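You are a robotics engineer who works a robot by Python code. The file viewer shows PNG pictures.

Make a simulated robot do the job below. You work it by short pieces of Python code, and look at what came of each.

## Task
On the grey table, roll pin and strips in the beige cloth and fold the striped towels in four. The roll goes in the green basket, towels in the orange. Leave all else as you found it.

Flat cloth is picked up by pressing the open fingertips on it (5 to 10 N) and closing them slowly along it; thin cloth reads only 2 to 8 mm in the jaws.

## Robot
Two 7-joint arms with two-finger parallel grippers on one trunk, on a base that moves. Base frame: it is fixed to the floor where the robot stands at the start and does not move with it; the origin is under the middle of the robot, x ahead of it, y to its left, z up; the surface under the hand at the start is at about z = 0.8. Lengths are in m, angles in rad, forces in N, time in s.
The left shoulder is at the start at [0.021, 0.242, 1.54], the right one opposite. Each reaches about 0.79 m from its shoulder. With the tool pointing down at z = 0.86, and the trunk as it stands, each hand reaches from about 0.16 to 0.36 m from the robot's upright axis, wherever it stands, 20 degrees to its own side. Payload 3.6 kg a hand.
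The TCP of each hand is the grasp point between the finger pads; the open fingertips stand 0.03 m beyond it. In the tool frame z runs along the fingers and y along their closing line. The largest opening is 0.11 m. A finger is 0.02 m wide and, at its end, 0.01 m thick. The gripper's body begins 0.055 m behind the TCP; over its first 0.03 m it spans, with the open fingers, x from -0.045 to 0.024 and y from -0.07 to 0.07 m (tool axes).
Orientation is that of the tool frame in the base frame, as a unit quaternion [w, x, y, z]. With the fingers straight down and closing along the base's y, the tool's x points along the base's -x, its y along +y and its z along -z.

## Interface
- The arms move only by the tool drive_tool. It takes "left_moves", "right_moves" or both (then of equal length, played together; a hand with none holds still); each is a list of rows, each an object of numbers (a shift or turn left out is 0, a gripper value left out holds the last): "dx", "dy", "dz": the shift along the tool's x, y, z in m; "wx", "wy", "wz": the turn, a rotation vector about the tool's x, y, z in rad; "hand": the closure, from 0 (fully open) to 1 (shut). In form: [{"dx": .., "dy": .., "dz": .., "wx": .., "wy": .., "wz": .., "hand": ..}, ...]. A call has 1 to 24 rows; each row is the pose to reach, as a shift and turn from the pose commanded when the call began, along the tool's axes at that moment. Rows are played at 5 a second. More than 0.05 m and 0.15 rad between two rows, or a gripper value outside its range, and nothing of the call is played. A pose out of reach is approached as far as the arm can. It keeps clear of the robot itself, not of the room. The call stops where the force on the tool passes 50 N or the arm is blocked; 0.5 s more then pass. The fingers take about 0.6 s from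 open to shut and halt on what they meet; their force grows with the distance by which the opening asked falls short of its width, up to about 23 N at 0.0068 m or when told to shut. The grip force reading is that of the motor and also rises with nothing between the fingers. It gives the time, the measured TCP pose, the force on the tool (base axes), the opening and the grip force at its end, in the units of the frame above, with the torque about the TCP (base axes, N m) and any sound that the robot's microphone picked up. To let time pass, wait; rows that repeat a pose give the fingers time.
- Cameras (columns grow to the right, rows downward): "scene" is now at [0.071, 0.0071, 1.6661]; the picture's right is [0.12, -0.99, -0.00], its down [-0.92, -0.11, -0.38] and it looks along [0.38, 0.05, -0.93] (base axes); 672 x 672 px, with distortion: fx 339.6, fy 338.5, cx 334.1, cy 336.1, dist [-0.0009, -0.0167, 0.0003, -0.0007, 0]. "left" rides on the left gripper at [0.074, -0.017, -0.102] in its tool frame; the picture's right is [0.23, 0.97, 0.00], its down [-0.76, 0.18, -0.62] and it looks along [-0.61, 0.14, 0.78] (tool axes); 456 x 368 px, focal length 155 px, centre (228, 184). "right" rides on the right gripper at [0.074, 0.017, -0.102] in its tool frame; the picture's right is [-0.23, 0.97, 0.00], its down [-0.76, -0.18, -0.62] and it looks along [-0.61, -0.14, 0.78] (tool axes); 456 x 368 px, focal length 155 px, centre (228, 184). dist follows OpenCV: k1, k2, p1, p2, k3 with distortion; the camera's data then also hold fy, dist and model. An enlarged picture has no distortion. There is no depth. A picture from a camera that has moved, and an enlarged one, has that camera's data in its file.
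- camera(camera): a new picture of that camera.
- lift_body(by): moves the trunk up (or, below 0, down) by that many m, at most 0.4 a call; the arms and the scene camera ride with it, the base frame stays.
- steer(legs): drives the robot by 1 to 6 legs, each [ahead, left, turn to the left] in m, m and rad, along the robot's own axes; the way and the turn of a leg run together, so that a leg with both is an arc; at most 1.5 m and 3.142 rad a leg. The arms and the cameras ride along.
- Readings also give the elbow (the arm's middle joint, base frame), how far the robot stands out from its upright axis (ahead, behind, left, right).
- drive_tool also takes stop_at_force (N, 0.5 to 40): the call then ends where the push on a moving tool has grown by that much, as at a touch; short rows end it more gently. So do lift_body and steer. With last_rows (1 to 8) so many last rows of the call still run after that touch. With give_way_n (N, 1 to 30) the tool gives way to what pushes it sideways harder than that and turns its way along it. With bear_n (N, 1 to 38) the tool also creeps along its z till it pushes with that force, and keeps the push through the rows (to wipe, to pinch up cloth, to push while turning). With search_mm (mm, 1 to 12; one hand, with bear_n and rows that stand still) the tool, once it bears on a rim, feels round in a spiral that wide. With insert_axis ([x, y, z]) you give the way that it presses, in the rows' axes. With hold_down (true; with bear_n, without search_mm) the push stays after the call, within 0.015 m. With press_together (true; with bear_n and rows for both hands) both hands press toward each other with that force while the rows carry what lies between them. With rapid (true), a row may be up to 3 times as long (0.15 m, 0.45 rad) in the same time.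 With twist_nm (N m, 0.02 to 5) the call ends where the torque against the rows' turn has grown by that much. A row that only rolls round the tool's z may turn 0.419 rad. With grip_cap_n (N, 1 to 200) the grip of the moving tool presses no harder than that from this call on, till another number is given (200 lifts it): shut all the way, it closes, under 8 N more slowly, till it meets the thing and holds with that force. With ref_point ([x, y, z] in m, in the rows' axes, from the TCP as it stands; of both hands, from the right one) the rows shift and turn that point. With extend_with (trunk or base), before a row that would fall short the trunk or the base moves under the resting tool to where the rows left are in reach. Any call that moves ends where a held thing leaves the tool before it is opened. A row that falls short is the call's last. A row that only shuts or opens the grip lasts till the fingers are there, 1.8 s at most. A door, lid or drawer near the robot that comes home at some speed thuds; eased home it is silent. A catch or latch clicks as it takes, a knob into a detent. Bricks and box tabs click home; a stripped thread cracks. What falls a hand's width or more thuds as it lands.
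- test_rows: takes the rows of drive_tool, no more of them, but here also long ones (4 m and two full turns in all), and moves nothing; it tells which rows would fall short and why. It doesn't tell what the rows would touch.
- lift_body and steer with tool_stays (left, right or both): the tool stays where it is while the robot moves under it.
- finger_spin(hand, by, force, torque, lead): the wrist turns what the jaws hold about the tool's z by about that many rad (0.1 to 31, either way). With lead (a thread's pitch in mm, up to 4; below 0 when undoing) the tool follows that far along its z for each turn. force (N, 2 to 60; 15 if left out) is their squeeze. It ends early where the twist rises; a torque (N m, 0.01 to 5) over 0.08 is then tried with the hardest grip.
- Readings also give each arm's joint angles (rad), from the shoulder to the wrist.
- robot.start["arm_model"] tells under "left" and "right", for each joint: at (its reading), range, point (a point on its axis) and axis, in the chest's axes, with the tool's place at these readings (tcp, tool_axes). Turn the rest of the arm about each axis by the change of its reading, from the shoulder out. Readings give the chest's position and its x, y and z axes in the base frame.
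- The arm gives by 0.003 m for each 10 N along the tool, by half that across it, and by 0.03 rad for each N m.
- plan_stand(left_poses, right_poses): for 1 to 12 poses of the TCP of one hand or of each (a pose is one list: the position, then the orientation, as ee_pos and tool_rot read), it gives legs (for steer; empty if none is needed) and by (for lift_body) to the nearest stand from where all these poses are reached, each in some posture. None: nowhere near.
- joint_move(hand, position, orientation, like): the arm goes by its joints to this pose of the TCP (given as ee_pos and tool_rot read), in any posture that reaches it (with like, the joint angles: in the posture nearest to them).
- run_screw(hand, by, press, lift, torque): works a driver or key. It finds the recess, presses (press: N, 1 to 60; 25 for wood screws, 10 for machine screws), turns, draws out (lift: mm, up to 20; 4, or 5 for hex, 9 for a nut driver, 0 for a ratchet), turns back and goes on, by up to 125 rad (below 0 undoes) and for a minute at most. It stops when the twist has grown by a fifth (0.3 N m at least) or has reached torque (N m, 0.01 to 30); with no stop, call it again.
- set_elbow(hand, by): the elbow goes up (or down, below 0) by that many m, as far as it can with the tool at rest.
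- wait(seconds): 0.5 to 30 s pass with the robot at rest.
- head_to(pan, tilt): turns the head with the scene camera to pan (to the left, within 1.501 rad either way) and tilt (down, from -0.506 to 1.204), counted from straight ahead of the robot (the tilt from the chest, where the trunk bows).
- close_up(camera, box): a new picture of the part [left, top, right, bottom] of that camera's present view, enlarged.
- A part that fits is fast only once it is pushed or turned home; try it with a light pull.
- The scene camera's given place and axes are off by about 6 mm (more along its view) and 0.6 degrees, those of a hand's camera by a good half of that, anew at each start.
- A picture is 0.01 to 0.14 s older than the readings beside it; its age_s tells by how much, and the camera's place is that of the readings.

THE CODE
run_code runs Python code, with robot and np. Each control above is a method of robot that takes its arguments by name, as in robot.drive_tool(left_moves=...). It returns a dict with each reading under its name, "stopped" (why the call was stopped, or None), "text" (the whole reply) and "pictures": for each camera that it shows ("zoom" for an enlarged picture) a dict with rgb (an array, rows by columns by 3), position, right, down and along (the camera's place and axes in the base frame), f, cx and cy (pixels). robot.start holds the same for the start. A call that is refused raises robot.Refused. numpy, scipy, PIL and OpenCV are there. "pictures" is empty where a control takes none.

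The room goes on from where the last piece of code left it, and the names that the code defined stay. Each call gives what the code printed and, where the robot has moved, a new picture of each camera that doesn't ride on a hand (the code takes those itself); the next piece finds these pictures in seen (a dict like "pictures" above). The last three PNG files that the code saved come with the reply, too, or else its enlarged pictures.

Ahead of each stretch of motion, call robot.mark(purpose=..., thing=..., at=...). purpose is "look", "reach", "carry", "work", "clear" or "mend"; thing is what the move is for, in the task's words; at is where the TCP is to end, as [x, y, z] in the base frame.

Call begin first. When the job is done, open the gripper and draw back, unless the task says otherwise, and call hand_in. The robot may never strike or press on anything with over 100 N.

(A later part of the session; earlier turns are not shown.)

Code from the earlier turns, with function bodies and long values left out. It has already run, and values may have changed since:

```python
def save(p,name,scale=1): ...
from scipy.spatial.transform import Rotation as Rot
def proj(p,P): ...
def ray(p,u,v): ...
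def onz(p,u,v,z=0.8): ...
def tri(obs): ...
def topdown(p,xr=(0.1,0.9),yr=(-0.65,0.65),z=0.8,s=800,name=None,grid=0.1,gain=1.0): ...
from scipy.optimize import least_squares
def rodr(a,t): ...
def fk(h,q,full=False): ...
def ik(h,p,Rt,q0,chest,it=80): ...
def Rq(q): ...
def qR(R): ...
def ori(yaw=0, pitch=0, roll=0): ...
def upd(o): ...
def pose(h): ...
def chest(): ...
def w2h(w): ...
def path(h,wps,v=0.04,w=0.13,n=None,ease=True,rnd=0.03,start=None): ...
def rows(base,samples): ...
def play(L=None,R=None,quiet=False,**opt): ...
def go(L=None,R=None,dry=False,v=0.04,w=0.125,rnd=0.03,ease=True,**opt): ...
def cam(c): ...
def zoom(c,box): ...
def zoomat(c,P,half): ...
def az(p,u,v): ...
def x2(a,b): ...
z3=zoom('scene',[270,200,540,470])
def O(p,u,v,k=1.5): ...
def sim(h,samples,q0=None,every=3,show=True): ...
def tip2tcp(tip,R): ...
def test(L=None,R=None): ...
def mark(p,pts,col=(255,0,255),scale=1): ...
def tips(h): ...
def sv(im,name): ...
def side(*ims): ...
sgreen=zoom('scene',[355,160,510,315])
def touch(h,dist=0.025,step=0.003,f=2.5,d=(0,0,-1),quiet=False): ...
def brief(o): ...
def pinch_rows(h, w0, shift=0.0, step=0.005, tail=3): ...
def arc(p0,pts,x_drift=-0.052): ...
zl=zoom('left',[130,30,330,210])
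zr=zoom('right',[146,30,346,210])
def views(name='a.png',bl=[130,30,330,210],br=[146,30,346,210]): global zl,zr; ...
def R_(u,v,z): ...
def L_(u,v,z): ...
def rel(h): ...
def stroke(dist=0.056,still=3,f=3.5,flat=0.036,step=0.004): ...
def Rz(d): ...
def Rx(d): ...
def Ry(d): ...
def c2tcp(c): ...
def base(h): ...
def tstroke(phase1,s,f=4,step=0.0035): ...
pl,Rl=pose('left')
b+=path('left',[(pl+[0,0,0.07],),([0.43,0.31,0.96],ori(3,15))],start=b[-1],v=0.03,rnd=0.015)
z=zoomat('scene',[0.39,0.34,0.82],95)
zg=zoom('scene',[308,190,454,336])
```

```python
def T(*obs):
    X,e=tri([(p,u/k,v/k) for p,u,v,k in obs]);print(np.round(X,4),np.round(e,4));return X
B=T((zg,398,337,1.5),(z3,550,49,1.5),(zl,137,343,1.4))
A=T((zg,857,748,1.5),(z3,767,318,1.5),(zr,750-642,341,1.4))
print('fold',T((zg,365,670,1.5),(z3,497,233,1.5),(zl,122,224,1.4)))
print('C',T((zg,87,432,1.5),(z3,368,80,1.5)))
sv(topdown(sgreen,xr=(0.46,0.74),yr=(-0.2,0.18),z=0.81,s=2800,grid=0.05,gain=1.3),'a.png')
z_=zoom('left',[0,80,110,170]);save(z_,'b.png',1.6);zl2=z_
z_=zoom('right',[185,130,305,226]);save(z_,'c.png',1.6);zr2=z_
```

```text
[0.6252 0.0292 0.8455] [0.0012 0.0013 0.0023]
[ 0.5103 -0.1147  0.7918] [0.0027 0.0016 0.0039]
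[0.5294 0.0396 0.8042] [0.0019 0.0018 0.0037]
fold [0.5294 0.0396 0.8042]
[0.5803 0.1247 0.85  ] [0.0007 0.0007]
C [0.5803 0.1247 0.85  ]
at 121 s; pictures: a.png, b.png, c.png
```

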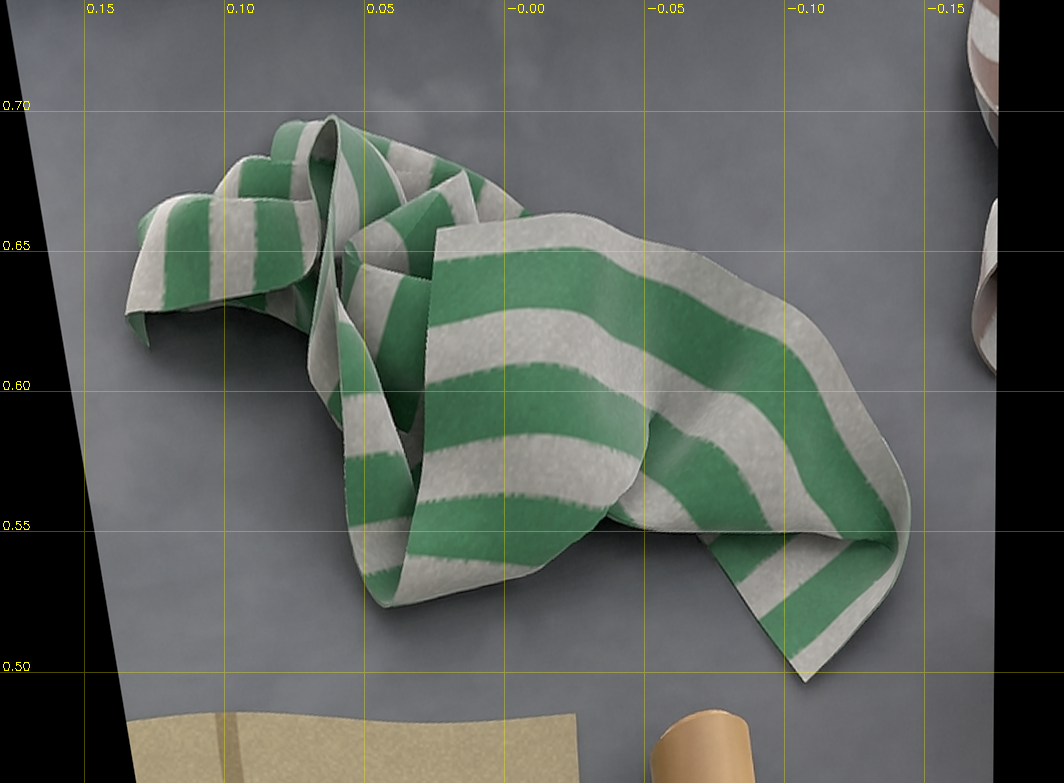

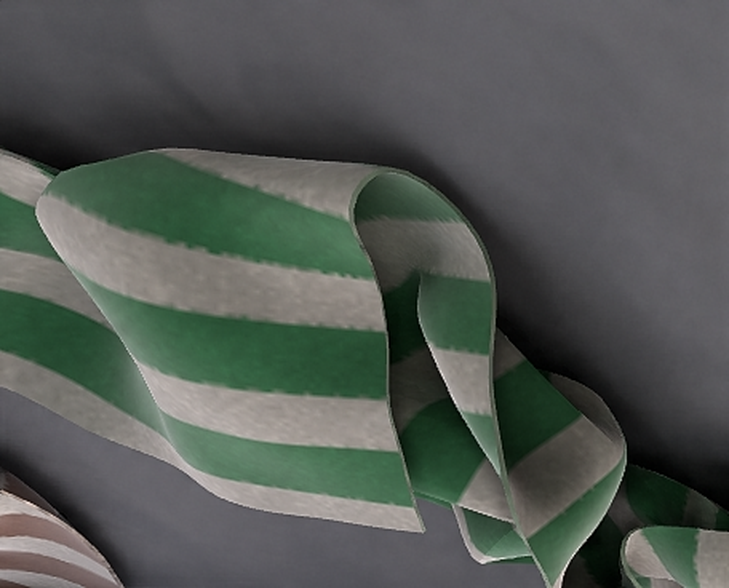

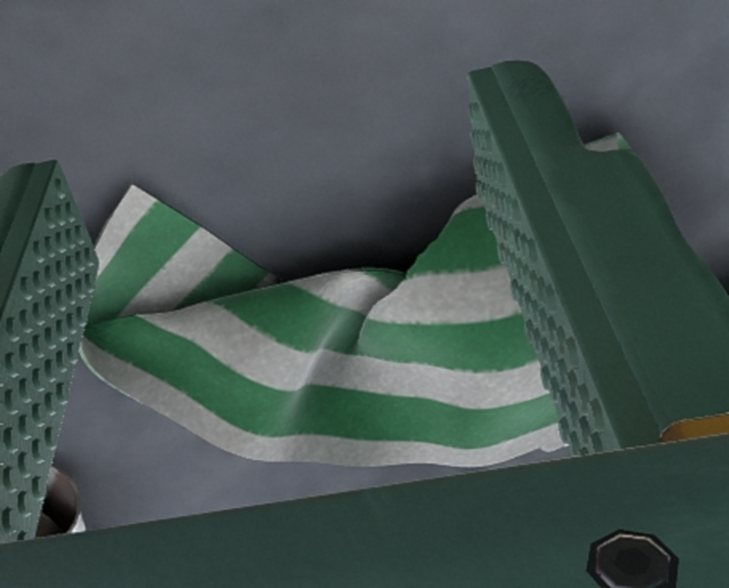

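```python
def unit(v): v=np.array(v,float);return v/np.linalg.norm(v)
def ozy(zd,yd):
    zd=unit(zd);yd=np.array(yd,float);yd=unit(yd-zd*(yd@zd));return np.c_[np.cross(yd,zd),yd,zd]
def ozx(zd,xd):
    zd=unit(zd);xd=np.array(xd,float);xd=unit(xd-zd*(xd@zd));return np.c_[xd,np.cross(zd,xd),zd]
def dirv(az,down): az,down=np.radians([az,down]);return np.array([np.cos(down)*np.cos(az),np.cos(down)*np.sin(az),-np.sin(down)])
def W(tip,R,w=None): return (tip2tcp(tip,R),R,None if w is None else w2h(w))
RB=ozy(dirv(-55,42),[0,0,-1]);PB=np.array([0.612,0.010,0.845])
RA=ori(-48);PA=np.array([0.527,-0.109,0.80])
Lw=[W(PB-RB[:,2]*0.10+[0,0,0.01],RB,0.04),W(PB,RB)]
b=path('left',Lw);ql,_=sim('left',b,every=5)
Rw=[W(PA+[0,0,0.07],RA,0.028),W(PA,RA)]
a=path('right',Rw);qr,_=sim('right',a,every=5)
test(b,a)
RBh=ozx(dirv(-45,0),[0,0,-1]);RAh=ori(90,65)
b2=path('left',[W([0.58,0.1,1.0],ozx(dirv(-50,25),[-0.6,-0.4,-0.7])),W([0.58,0.22,1.22],RBh)],start=b[-1]);sim('left',b2,q0=ql)
a2=path('right',[W([0.55,-0.07,1.0],ori(20,25)),W([0.58,-0.02,1.22],RAh)],start=a[-1]);sim('right',a2,q0=qr)
test(b+b2,a+a2)
```

```text
l 0 [0.44  0.292 0.959] el [0.21 0.52 1.09] q [ 0.87  0.67 -0.99  1.94  1.47 -1.95  1.68] err 0.0000
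l 5 [0.519 0.155 0.947] el [0.23 0.42 1.05] q [ 0.8   0.31 -0.84  1.57  1.25 -1.44  1.61] err 0.0000
l 10 [0.592 0.038 0.877] el [0.26 0.29 1.07] q [ 0.88 -0.13 -0.79  0.75  1.16 -0.82  1.13] err 0.0002
l 11 [0.599 0.028 0.865] el [0.27 0.26 1.08] q [ 0.94 -0.21 -0.77  0.53  1.23 -0.74  0.96] err 0.0000
r 0 [ 0.428 -0.091  0.946] el [ 0.2  -0.32  1.04] q [ 0.53  0.66 -0.59  2.03  1.56 -2.13  1.62] err 0.0003
r 5 [ 0.495 -0.103  0.915] el [ 0.25 -0.27  1.05] q [ 0.7   0.51 -0.65  1.62  1.52 -2.19  2.02] err 0.0000
r 10 [ 0.527 -0.109  0.83 ] el [ 0.26 -0.23  1.04] q [ 0.74  0.36 -0.67  1.18  1.26 -1.91  1.94] err 0.0000
TEST: every row is in reach
l 0 [0.596 0.037 0.879] el [0.26 0.29 1.07] q [ 0.89 -0.13 -0.81  0.74  1.16 -0.78  1.06] err 0.0003
l 3 [0.579 0.08  0.948] el [0.24 0.37 1.04] q [ 0.79  0.14 -0.85  1.28  1.07 -0.83  1.04] err 0.0000
l 6 [0.563 0.126 1.022] el [0.23 0.44 1.05] q [ 0.79  0.36 -0.85  1.59  1.12 -0.79  0.82] err 0.0000
l 9 [0.561 0.175 1.106] el [0.22 0.49 1.07] q [ 0.82  0.52 -0.79  1.79  1.07 -0.7   0.62] err 0.0000
l 12 [0.559 0.223 1.188] el [0.21 0.53 1.11] q [ 0.92  0.7  -0.78  1.87  1.18 -0.51  0.29] err 0.0001
l 14 [0.559 0.241 1.22 ] el [0.21 0.55 1.13] q [ 0.98  0.77 -0.81  1.87  1.29 -0.4   0.09] err 0.0000
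r 0 [ 0.528 -0.107  0.84 ] el [ 0.26 -0.23  1.04] q [ 0.74  0.37 -0.68  1.23  1.26 -1.94  1.92] err 0.0003
r 3 [ 0.53  -0.097  0.89 ] el [ 0.27 -0.25  1.05] q [ 0.76  0.42 -0.72  1.45  1.29 -2.06  1.81] err 0.0000
r 6 [ 0.533 -0.086  0.948] el [ 0.27 -0.26  1.07] q [ 0.81  0.48 -0.75  1.64  1.33 -2.14  1.62] err 0.0000
r 9 [ 0.536 -0.074  1.005] el [ 0.28 -0.27  1.08] q [ 0.87  0.52 -0.76  1.79  1.37 -2.17  1.37] err 0.0000
r 12 [ 0.54  -0.062  1.061] el [ 0.3  -0.27  1.1 ] q [ 0.97  0.52 -0.81  1.89  1.37 -2.26  1.19] err 0.0000
r 15 [ 0.544 -0.049  1.115] el [ 0.31 -0.26  1.12] q [ 1.07  0.51 -0.88  1.98  1.31 -2.34  0.99] err 0.0000
r 18 [ 0.548 -0.035  1.169] el [ 0.32 -0.26  1.15] q [ 1.17  0.52 -0.94  2.05  1.2  -2.3   0.7 ] err 0.0000
r 21 [ 0.552 -0.024  1.216] el [ 0.33 -0.27  1.17] q [ 1.27  0.55 -0.98  2.09  1.1  -2.17  0.39] err 0.0000
r 23 [ 0.553 -0.02   1.233] el [ 0.33 -0.28  1.18] q [ 1.3   0.56 -1.    2.1   1.06 -2.11  0.27] err 0.0002
TEST: every row is in reach
at 121 s; pictures: scene
```

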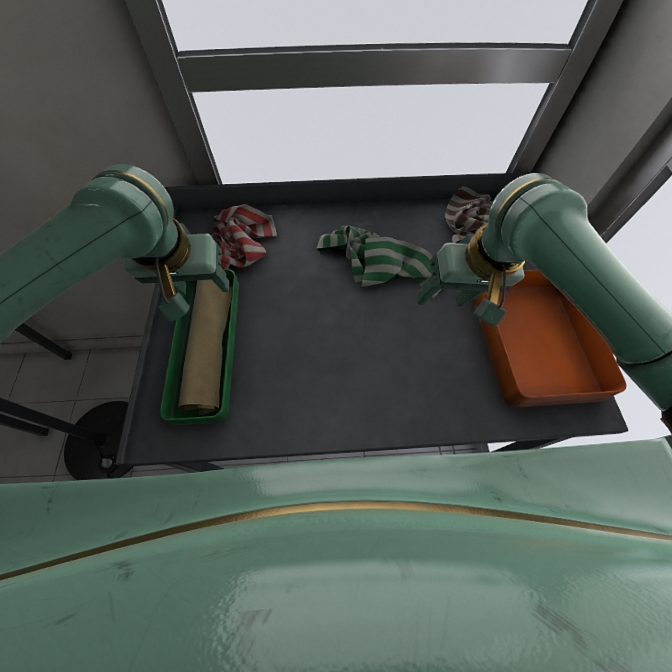

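```python
robot.mark(purpose='reach',thing='green striped towel',at=tip2tcp(PA+[0,0,0.025],RA).tolist())
o=go(L=[W(PB-RB[:,2]*0.11+[0,0,0.015],RB,0.04),W(PB-RB[:,2]*0.05,RB)],R=[W(PA+[0,0,0.07],RA,0.028),W(PA+[0,0,0.025],RA)])
def tipsat(tip,R,w): return [np.array(tip)+R@np.array([sx*0.01,sy*w/2,0]) for sx in(-1,1) for sy in(-1,1)]
zl=zoom('left',[140,50,320,195]);zr=zoom('right',[146,50,326,195])
sv(side(mark(zl,tipsat(PB,RB,0.04)+[B],scale=1.5),mark(zr,tipsat(PA,RA,0.028),scale=1.5)),'a.png')
z=zoomat('scene',[0.58,-0.03,0.82],70);sv(mark(z,tipsat(PB,RB,0.04)+[B]+tipsat(PA,RA,0.028)),'b.png')
```

```text
t=123.6 stop=None
 l p=[0.5769, 0.0587, 0.8983] F=[-0.2, -0.5, 0.0] w=0.0405 gf=0.2 q=[0.82, -0.01, -0.8, 1.03, 1.11, -0.96, 1.32] el=[0.25, 0.33, 1.05]
 r p=[0.5271, -0.1092, 0.8551] F=[-0.1, -0.1, 0.1] w=0.0278 gf=0.1 q=[0.76, 0.39, -0.67, 1.27, 1.34, -2.01, 2.02] el=[0.27, -0.24, 1.05]
at 124 s; pictures: scene, a.png, b.png
```

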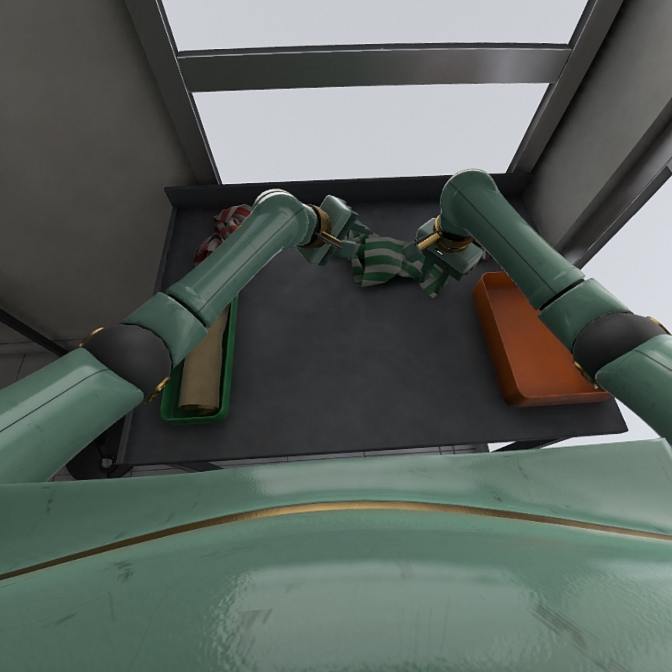

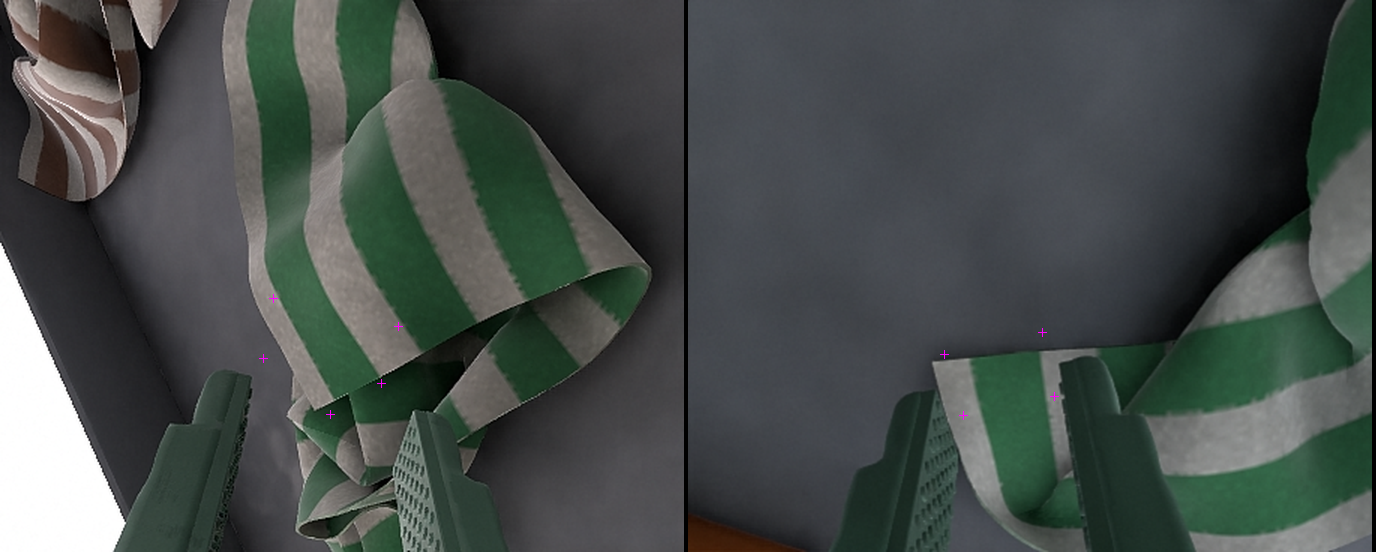

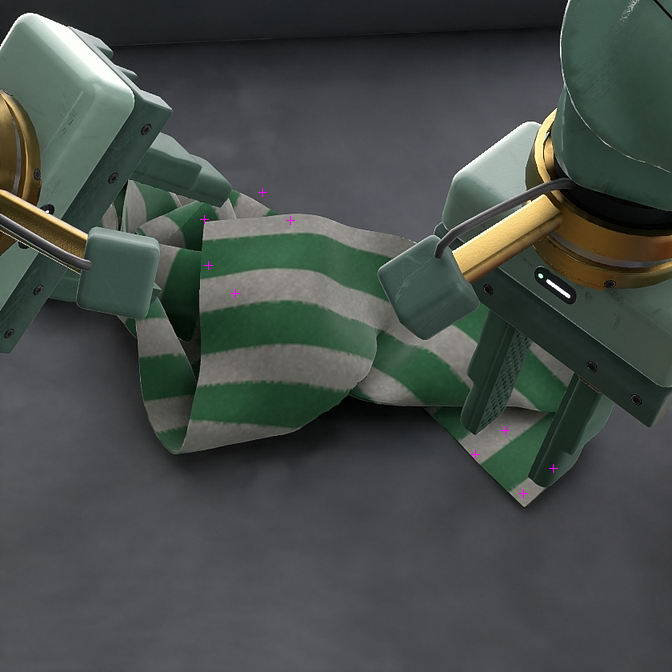

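```python
CORR={'left':(0.0014,-0.0002),'right':(-0.001,0.0032)}
def fix(p,c):
    p=dict(p)
    if c in CORR: p['position']=p['position']+CORR[c][0]*p['right']+CORR[c][1]*p['down']
    return p
def cam(c): return fix(robot.camera(camera=c)['pictures'][c],c)
def zoom(c,box): return fix(robot.close_up(camera=c,box=[float(b) for b in box])['pictures']['zoom'],c)
zl=fix(zl,'left');zr=fix(zr,'right')
B=T((z,203,221,1),(zl,313,410,1.5))
E1=T((z,199,283,1),(zl,417,354,1.5))
E2=T((z,197,360,1),(zl,527,301,1.5))
A=T((z,525,506,1),(zr,933-688,362,1.5));print(onz(zr,(933-688)/1.5,362/1.5,.803),onz(zr,(1170-688)/1.5,341/1.5,.803),onz(z,525,506,.803))
```

```text
[0.6034 0.0327 0.8684] [0.0006 0.0006]
[0.5666 0.0363 0.8671] [0.0024 0.0024]
[0.5473 0.0357 0.8433] [0.0009 0.0009]
[ 0.5086 -0.1167  0.7944] [0.0038 0.0038]
[ 0.5084 -0.1168  0.803 ] [ 0.5631 -0.0796  0.803 ] [ 0.5011 -0.1099  0.803 ]
at 124 s; pictures: none, as the robot has not moved
```

```python
zl2=fix(zl2,'left');zr2=fix(zr2,'right')
B=T((zl2,424,532,1.6),(zl,313,410,1.5),(zr2,566,448,1.6))
B=T((zl2,424,532,1.6),(zl,313,410,1.5))
E1=T((zl2,388,400,1.6),(zl,417,354,1.5))
E2=T((zl2,377,278,1.6),(zl,527,301,1.5))
print('scene miss',onz(z,203,221,B[2])-B)
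sv(mark(z,tips('left')+tips('right'),scale=1.5),'a.png')
```

```text
[0.6465 0.0177 0.839 ] [0.0047 0.007  0.0109]
[0.6361 0.0236 0.8404] [0. 0.]
[0.5948 0.0261 0.8269] [0. 0.]
[0.5635 0.029  0.8117] [0.0007 0.0007]
scene miss [-0.0071  0.0056  0.    ]
at 124 s; pictures: a.png
```

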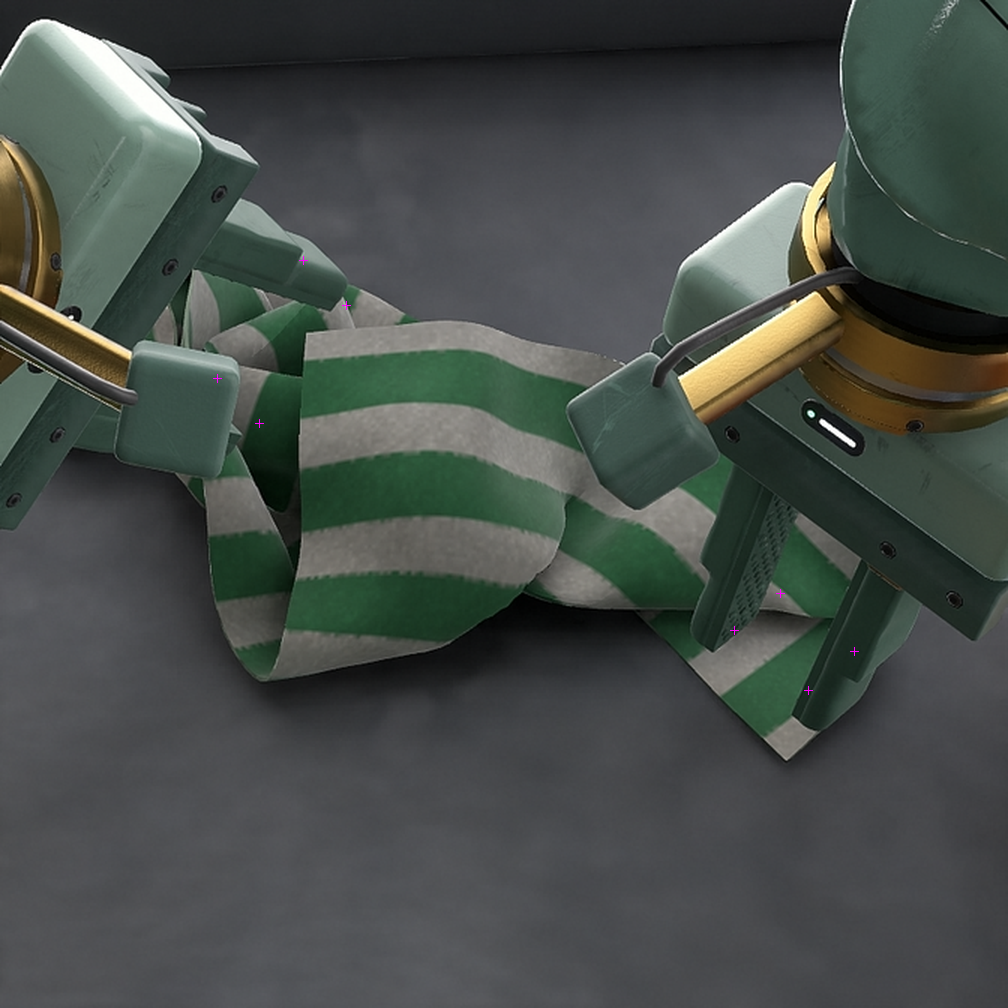

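```python
tr=tips('right');tl_=tips('left')
CAL=[(z,[0.5084,-0.1168,0.803],525,506),(z,[0.6361,0.0236,0.8404],203,221)]
def nearest(pts,u,v): return pts[int(np.argmin([np.linalg.norm(proj(z,P)-[u,v]) for P in pts]))]
CAL+=[(z,nearest(tr,735/1.5,630/1.5),718/1.5,648/1.5),(z,nearest(tr,808/1.5,690/1.5),795/1.5,712/1.5),(z,nearest(tl_,346/1.5,305/1.5),337/1.5,311/1.5)]
u,v=proj(z,[0.3536,0.0686,0.813]);CAL+=[(z,[0.3556,0.0648,0.813],u,v)]
u,v=proj(z,[0.2484,0.0626,0.8075]);CAL+=[(z,[0.2515,0.0595,0.8075],u,v)]
def applyc(p,x):
    p=dict(p);M=np.c_[p['right'],p['down'],p['along']];M2=M@Rot.from_rotvec(x[:3]).as_matrix()
    p['position']=p['position']+M@x[3:];p['right'],p['down'],p['along']=M2.T;return p
def res(x): return np.r_[np.concatenate([(proj(applyc(p,x),P)-[u,v])/p['f']*0.7/0.002 for p,P,u,v in CAL]),x[:3]/0.01,x[3:]/0.006]
XS=least_squares(res,np.zeros(6)).x;print(XS,np.round(res(XS),1))
def fix(p,c):
    if c=='scene': return applyc(p,XS)
    p=dict(p);p['position']=p['position']+CORR[c][0]*p['right']+CORR[c][1]*p['down'];return p
PB=np.array([0.621,0.003,0.836]);PA=np.array([0.5334,-0.1135,0.80])
Lw=[W(PB+np.array([-0.012,0.026,0.014]),RB),W(PB,RB)];Rw=[W(PA+[0,0,0.008],RA)]
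go(L=Lw,R=Rw,dry=True)
```

```text
[ 0.0047  0.0072 -0.0043 -0.0009 -0.0002 -0.0008] [ 0.7 -0.7  0.8 -0.4  0.1 -0.3 -0.4 -0.9 -0.4  1.4 -0.1  0.7 -0.5 -0.1
  0.5  0.7 -0.4 -0.1 -0.  -0.1]
2 rows
TEST: left hand would fall short: row 2 (row 2: the arm is stretched; short by 0.006 m and 0.0 rad; the last pose is in reach with the trunk moved by -0.1 m; with extend_with the robot looks for a place from which the rows are in reach)
at 124 s; pictures: scene
```

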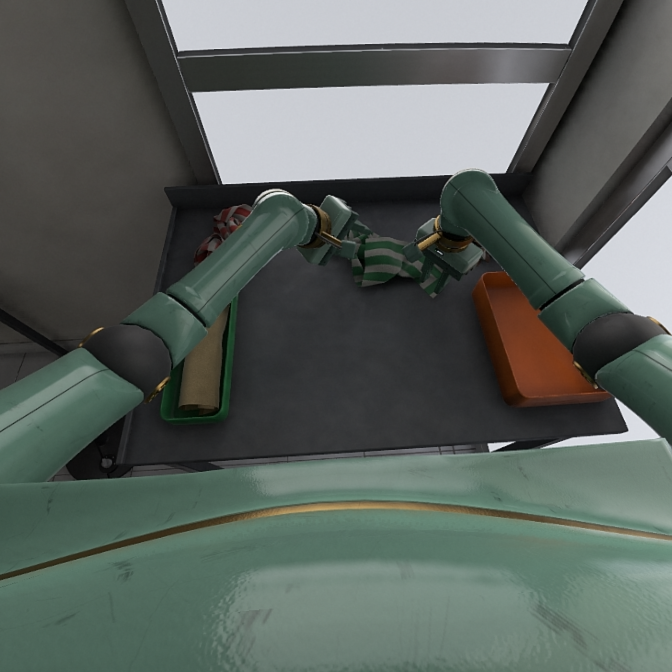

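```python
RB=ozy(dirv(-43,40),[0,0,-1]);PB=np.array([0.619,0.004,0.835])
Lw=[W(PB+np.array([-0.012,0.028,0.012]),RB),W(PB,RB)]
t=go(L=Lw,R=Rw,dry=True)
if 'every row' in t:
    robot.mark(purpose='reach',thing='green striped towel',at=tip2tcp(PB,RB).tolist())
    o=go(L=Lw,R=Rw,v=0.012,rnd=0.008)
    zl=zoom('left',[150,70,290,183]);zr=zoom('right',[166,70,306,183])
    sv(side(mark(zl,[],scale=1.5),mark(zr,tipsat(PA,RA,0.028),scale=1.5)),'a.png')
    z=zoomat('scene',[0.58,-0.03,0.82],70);save(z,'b.png')
```

```text
3 rows
TEST: every row is in reach
t=125.5 stop=None
 l p=[0.6021, 0.0202, 0.8537] F=[0.3, -0.3, 0.3] w=0.0405 gf=0.1 q=[0.88, -0.24, -0.79, 0.58, 0.86, -0.56, 1.32] el=[0.26, 0.26, 1.07]
 r p=[0.5334, -0.1139, 0.8383] F=[-0.4, 0.0, 0.1] w=0.0278 gf=0.1 q=[0.76, 0.37, -0.67, 1.18, 1.28, -1.92, 1.94] el=[0.27, -0.23, 1.05]
at 125 s; pictures: scene, a.png, b.png
```

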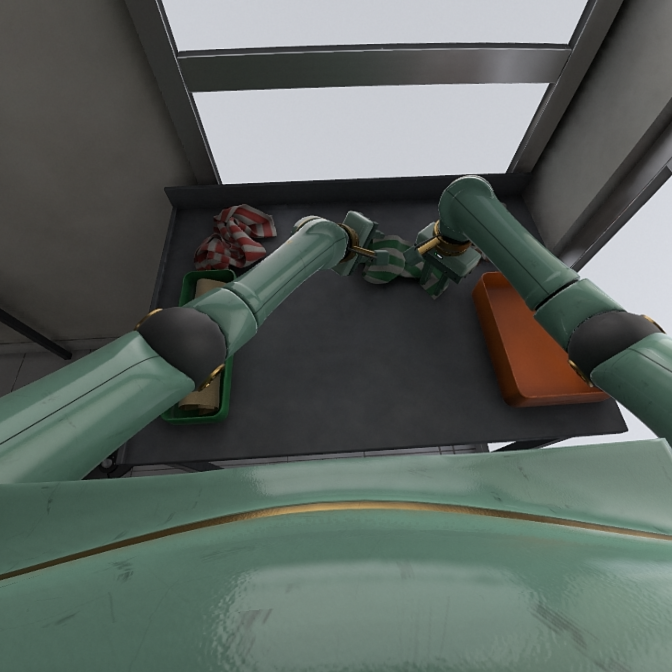

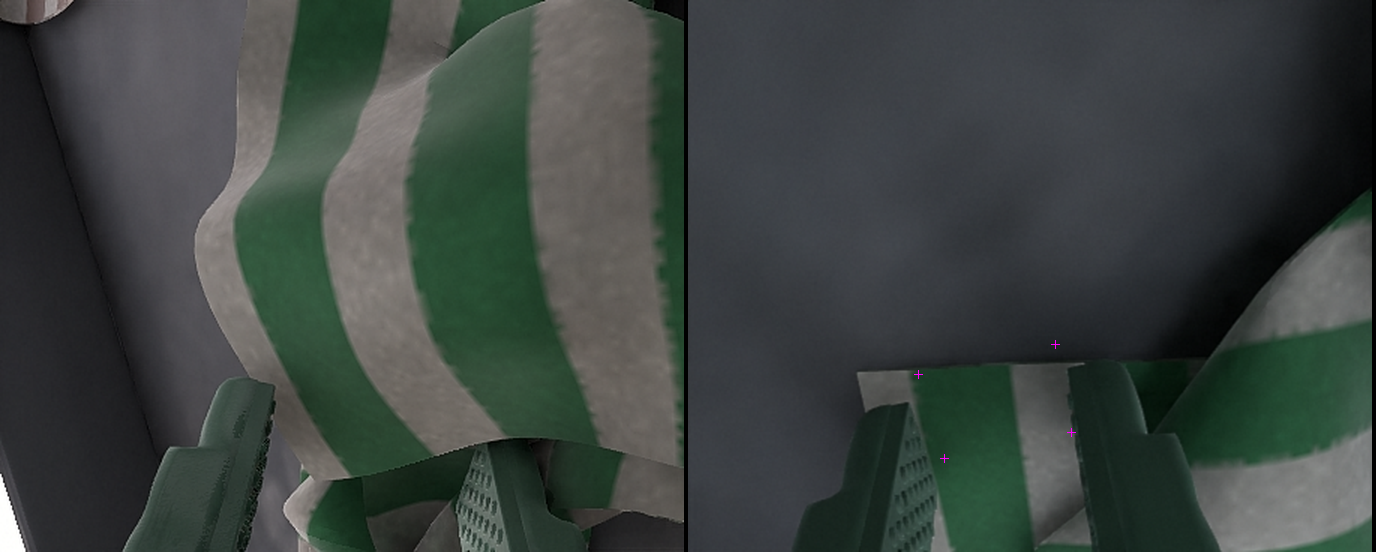

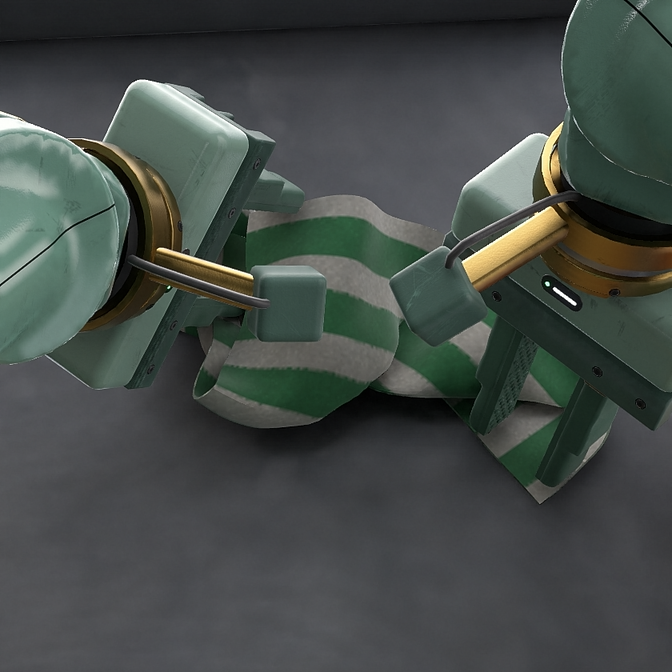

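```python
robot.mark(purpose='reach',thing='green striped towel',at=[0.534,-0.117,0.831])
pl,Rl=pose('left');pl=pl+Rl[:,2]*0.003
gA=np.array([0.5335,-0.1178,0.8345])
o=play(L=[(pl,Rl,w2h(0.028)),(pl,Rl,w2h(0.015)),(pl,Rl,1.0),(pl,Rl,1.0)],R=[(gA+[0,0,0.002],RA,None),(gA,RA,None)],grip_cap_n=200,quiet=True)
def pinch(h,w0,f=6.5,shift=0.0,still=4):
    p,R=pose(h);k=h[0].upper()
    play(**{k:[(p,R,None)]*still},bear_n=f,quiet=True)
    return play(**{k:pinch_rows(h,w0,shift,step=0.006,tail=2)},bear_n=f,grip_cap_n=200)
o=pinch('right',0.028)
zl=zoom('left',[150,70,290,183]);zr=zoom('right',[166,70,306,183])
sv(side(mark(zl,[],scale=1.5),mark(zr,[],scale=1.5)),'a.png')
```

```text
t=130.4 stop=None
 l p=[0.6036, 0.0184, 0.8525] F=[0.0, -0.2, 0.1] w=0.0027 gf=22.8 q=[0.9, -0.26, -0.78, 0.52, 0.9, -0.54, 1.27] el=[0.26, 0.25, 1.08]
 r p=[0.5341, -0.1172, 0.8326] F=[-0.2, -1.2, 7.7] w=0.0019 gf=22.8 q=[0.76, 0.37, -0.67, 1.15, 1.27, -1.9, 1.91] el=[0.27, -0.23, 1.05]
at 130 s; pictures: scene, a.png
```

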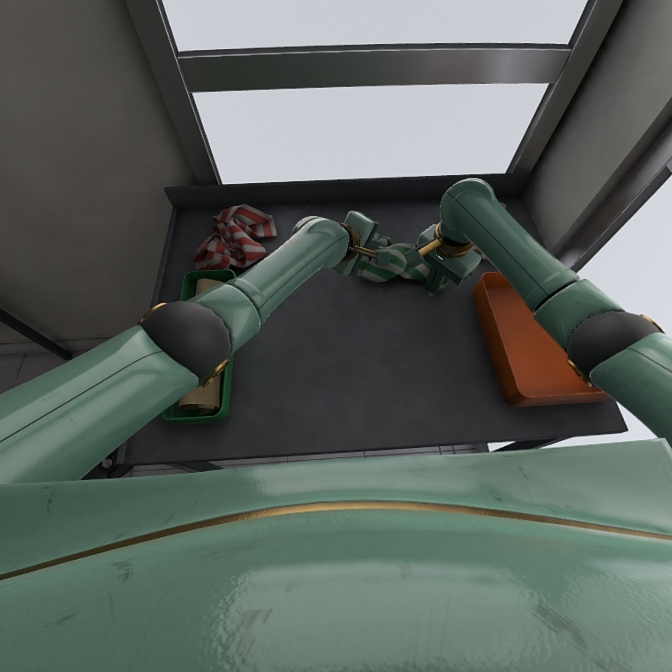

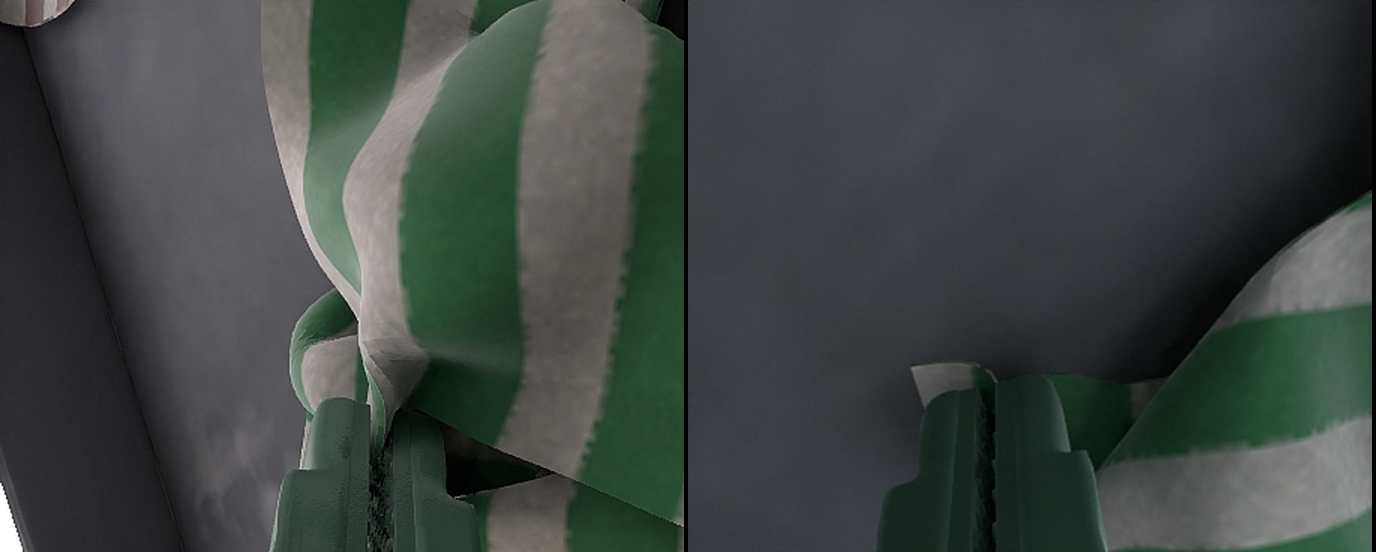

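```python
robot.mark(purpose='work',thing='green striped towel',at=[0.535,-0.10,0.92])
o=go(L=[W([0.605,0.02,0.875],RB),W([0.59,0.06,0.92],ozx(dirv(-45,32),[-0.68,-0.65,-0.3]))],R=[W([0.534,-0.115,0.84],RA),W([0.54,-0.10,0.89],ori(-25,5))],v=0.025)
views(bl=[120,30,320,195],br=[136,30,336,195])
z=zoomat('scene',[0.58,-0.02,0.86],90);save(z,'b.png')
```

```text
t=132.1 stop=None
 l p=[0.5726, 0.0777, 0.9347] F=[0.6, -0.7, 0.0] w=0.0027 gf=22.8 q=[0.73, 0.13, -0.84, 1.32, 0.87, -0.79, 1.36] el=[0.23, 0.37, 1.03]
 r p=[0.5373, -0.1002, 0.9169] F=[-0.4, -0.6, -0.4] w=0.0016 gf=22.9 q=[0.82, 0.43, -0.68, 1.43, 1.44, -2.14, 1.79] el=[0.28, -0.25, 1.06]
at 132 s; pictures: scene, a.png, b.png
```

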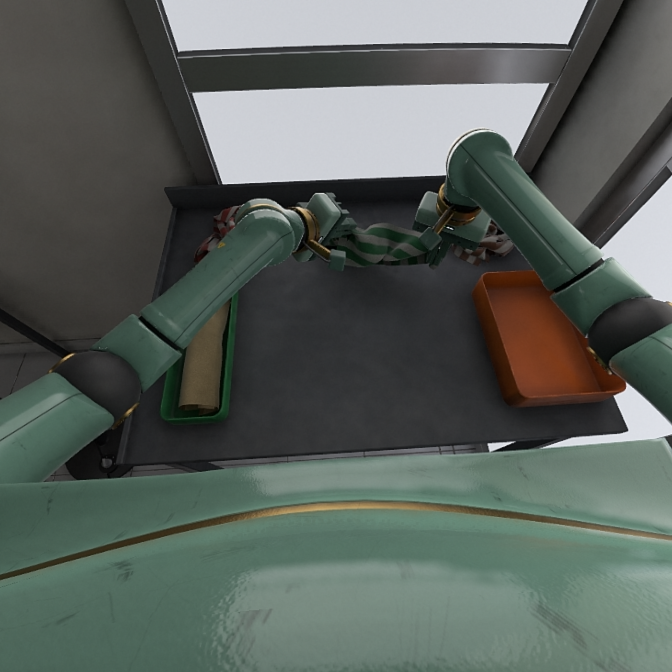

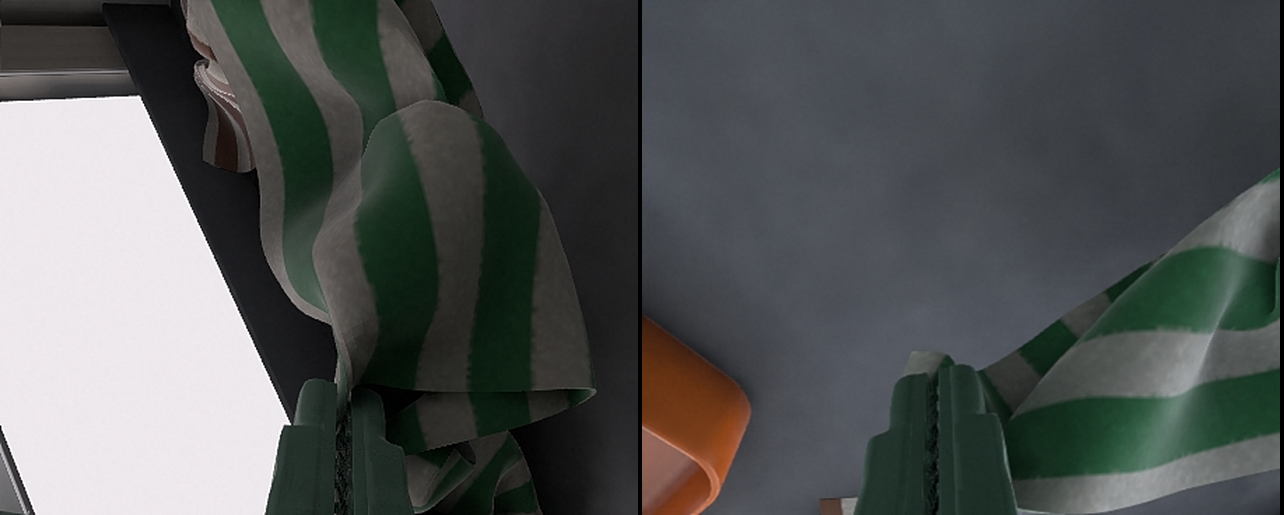

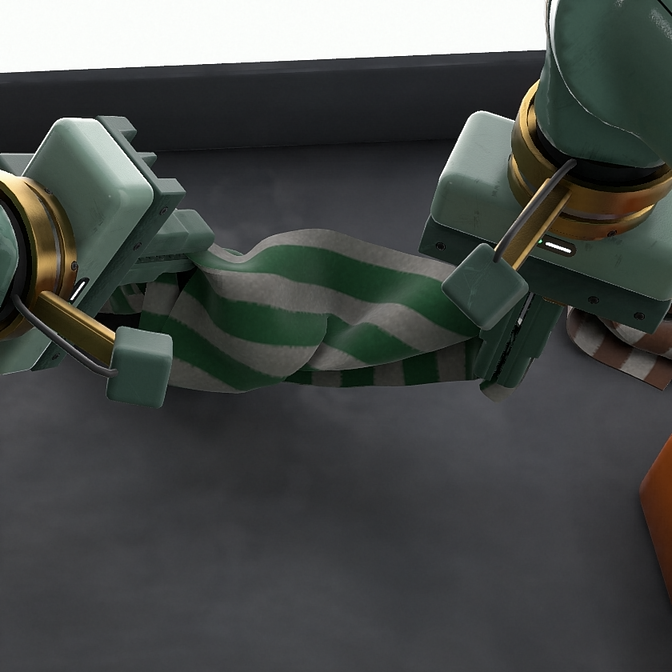

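```python
RBh=ozx(dirv(-50,5),[0,0,-1]);RAh=ori(90,55)
Lw=[W([0.58,0.12,1.02],ozx(dirv(-48,22),[-0.5,-0.45,-0.7])),W([0.57,0.20,1.22],RBh)]
Rw=[W([0.555,-0.07,1.02],ori(30,22)),W([0.57,-0.005,1.22],RAh)]
t=go(L=Lw,R=Rw,dry=True)
robot.mark(purpose='work',thing='green striped towel',at=Rw[-1][0].tolist())
o=go(L=Lw,R=Rw,v=0.03)
z=zoomat('scene',[0.57,0.10,1.05],150);save(z,'b.png',1.4)
sv(side(mark(cam('left'),[],scale=1.4),mark(cam('right'),[],scale=1.4)),'a.png')
```

```text
21 rows
TEST: every row is in reach
t=137.0 stop=None
 l p=[0.5502, 0.2233, 1.2232] F=[0.2, -0.7, 0.0] w=0.0027 gf=23.1 q=[1.15, 0.81, -0.99, 1.86, 1.49, -0.42, 0.02] el=[0.22, 0.56, 1.17]
 r p=[0.5454, -0.0059, 1.2373] F=[-1.2, -0.6, 0.8] w=0.0016 gf=23.6 q=[1.29, 0.43, -0.86, 2.02, 1.34, -2.38, 0.33] el=[0.34, -0.24, 1.18]
at 138 s; pictures: scene, b.png, a.png
```

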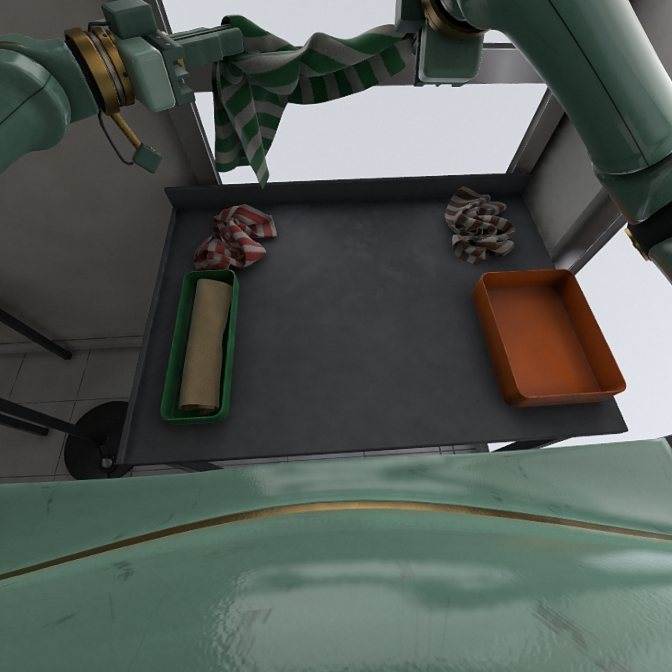

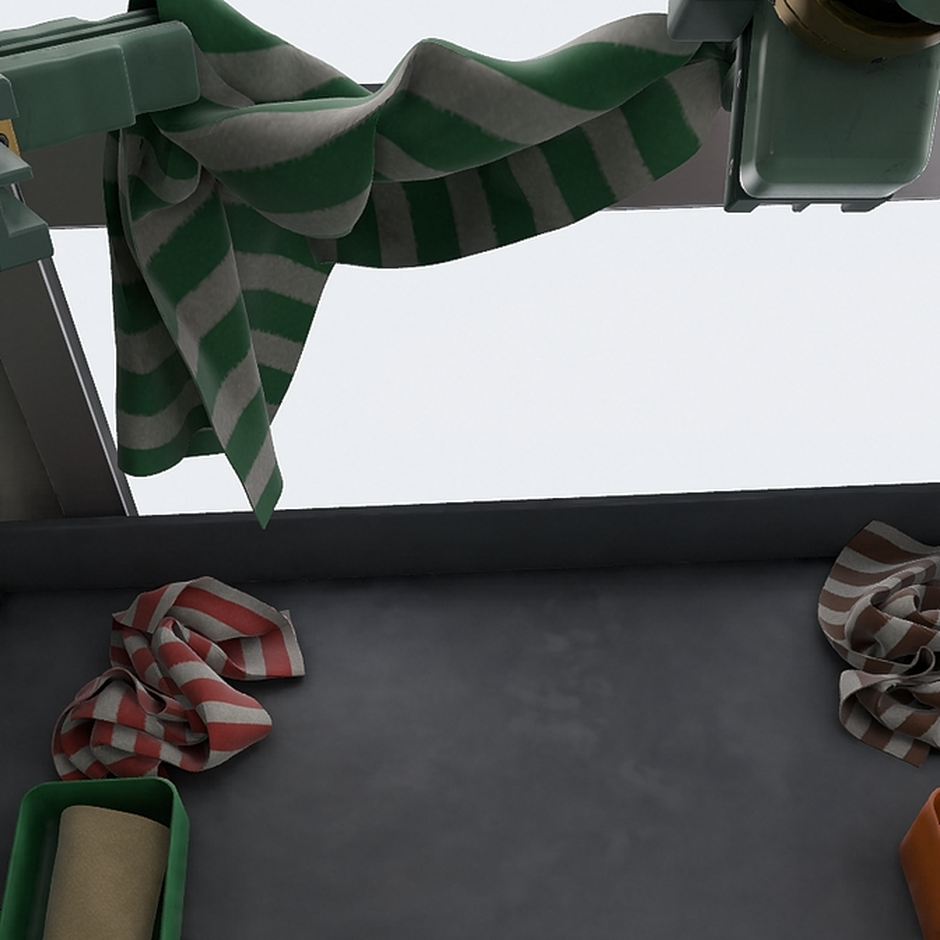

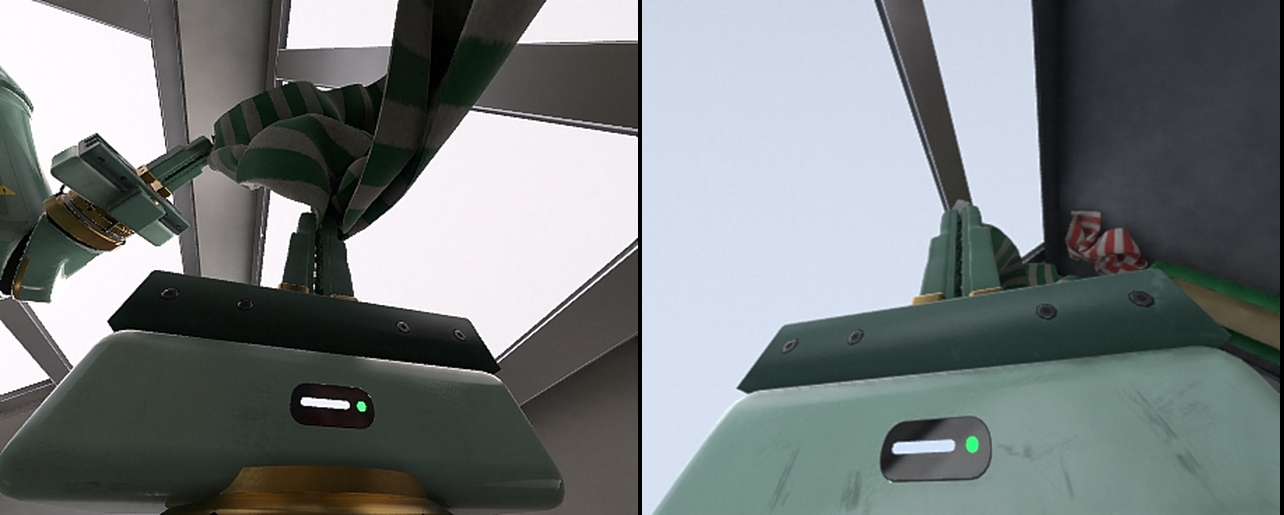

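```python
def gam(p,g=0.6,scale=1): 
    im=mark(p,[],scale=scale);return (255*(im/255)**g).astype(np.uint8)
z=zoom('scene',[185,0,305,120]);sv(gam(z,0.6,1.3),'b.png')
zl=zoom('left',[170,90,290,200]);sv(gam(zl,0.45,2),'a.png')
```

```text
at 138 s; pictures: b.png, a.png
```

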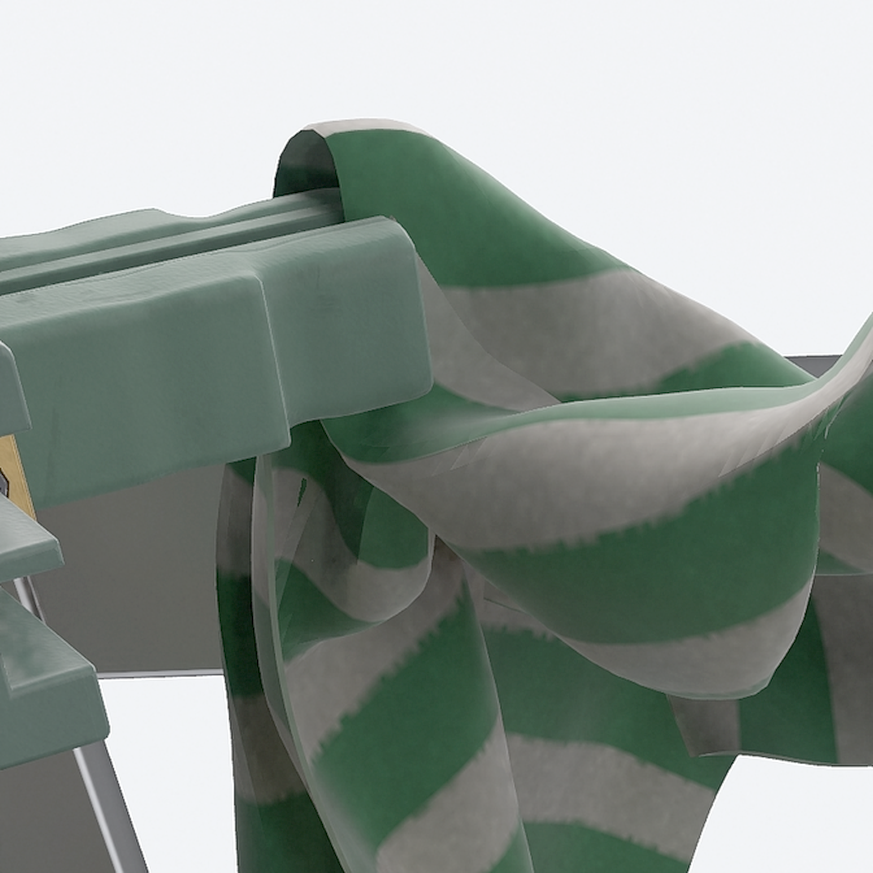

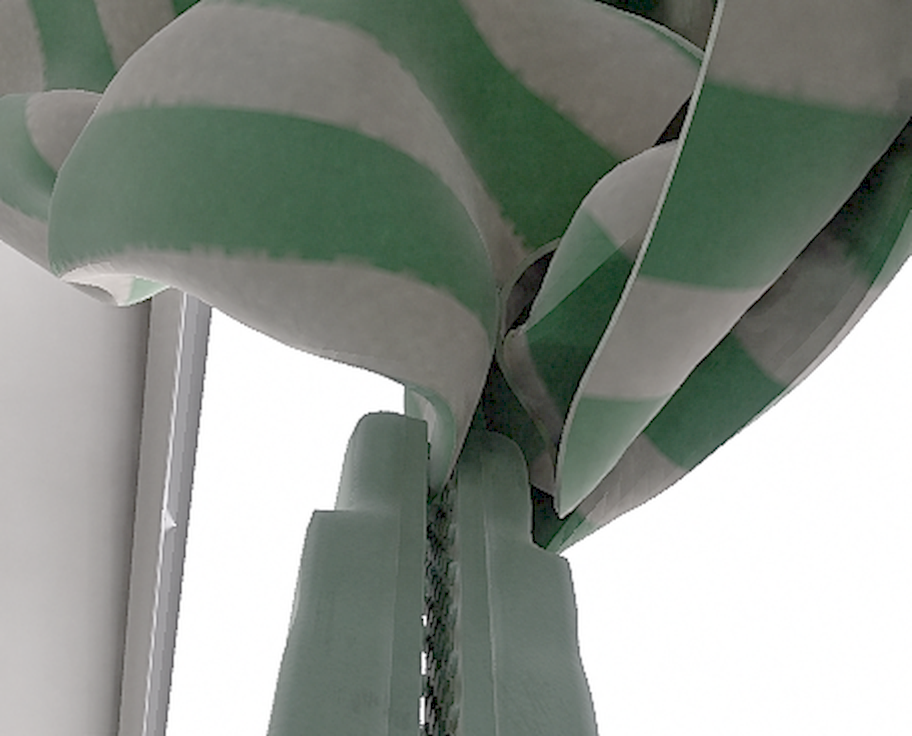

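```python
robot.mark(purpose='mend',thing='green striped towel',at=[0.50,0.19,1.08])
R1=ozx(dirv(-55,30),[0,0,-1])
o=go(L=[W([0.565,0.17,1.14],ozx(dirv(-52,18),[0,0,-1])),W([0.56,0.10,1.07],R1)],R=[W([0.56,0.03,1.26],RAh)],v=0.03,quiet=True)
p,R=pose('left')
b=[(p,R,w2h(0.02)),(p,R,w2h(0.04)),(p-R[:,2]*0.01,R,w2h(0.045))]
b+=path('left',[(p-R[:,2]*0.05+[0,0.01,0.0],),W([0.50,0.20,1.06],ozx(dirv(-60,10),[0,0,-1]))],start=b[-1],v=0.03)
o=play(L=b)
o=robot.head_to(pan=-0.06,tilt=0.95);upd(o)
z=zoomat('scene',[0.56,0.03,1.03],140);sv(gam(z,0.7,1.4),'b.png')
zl=cam('left');sv(gam(zl,0.6,2),'a.png')
```

```text
t=143.1 stop=None
 l p=[0.4844, 0.2274, 1.0641] F=[-0.2, -0.6, 0.3] w=0.0448 gf=0.0 q=[0.74, 0.86, -0.92, 1.86, 2.06, -0.45, -0.84] el=[0.16, 0.56, 1.1]
 r p=[0.5352, 0.0298, 1.2774] F=[-1.1, -1.3, 0.8] w=0.0016 gf=23.1 q=[1.47, 0.34, -0.94, 1.95, 1.53, -2.51, 0.52] el=[0.36, -0.21, 1.23]
at 145 s; pictures: scene, b.png, a.png
```

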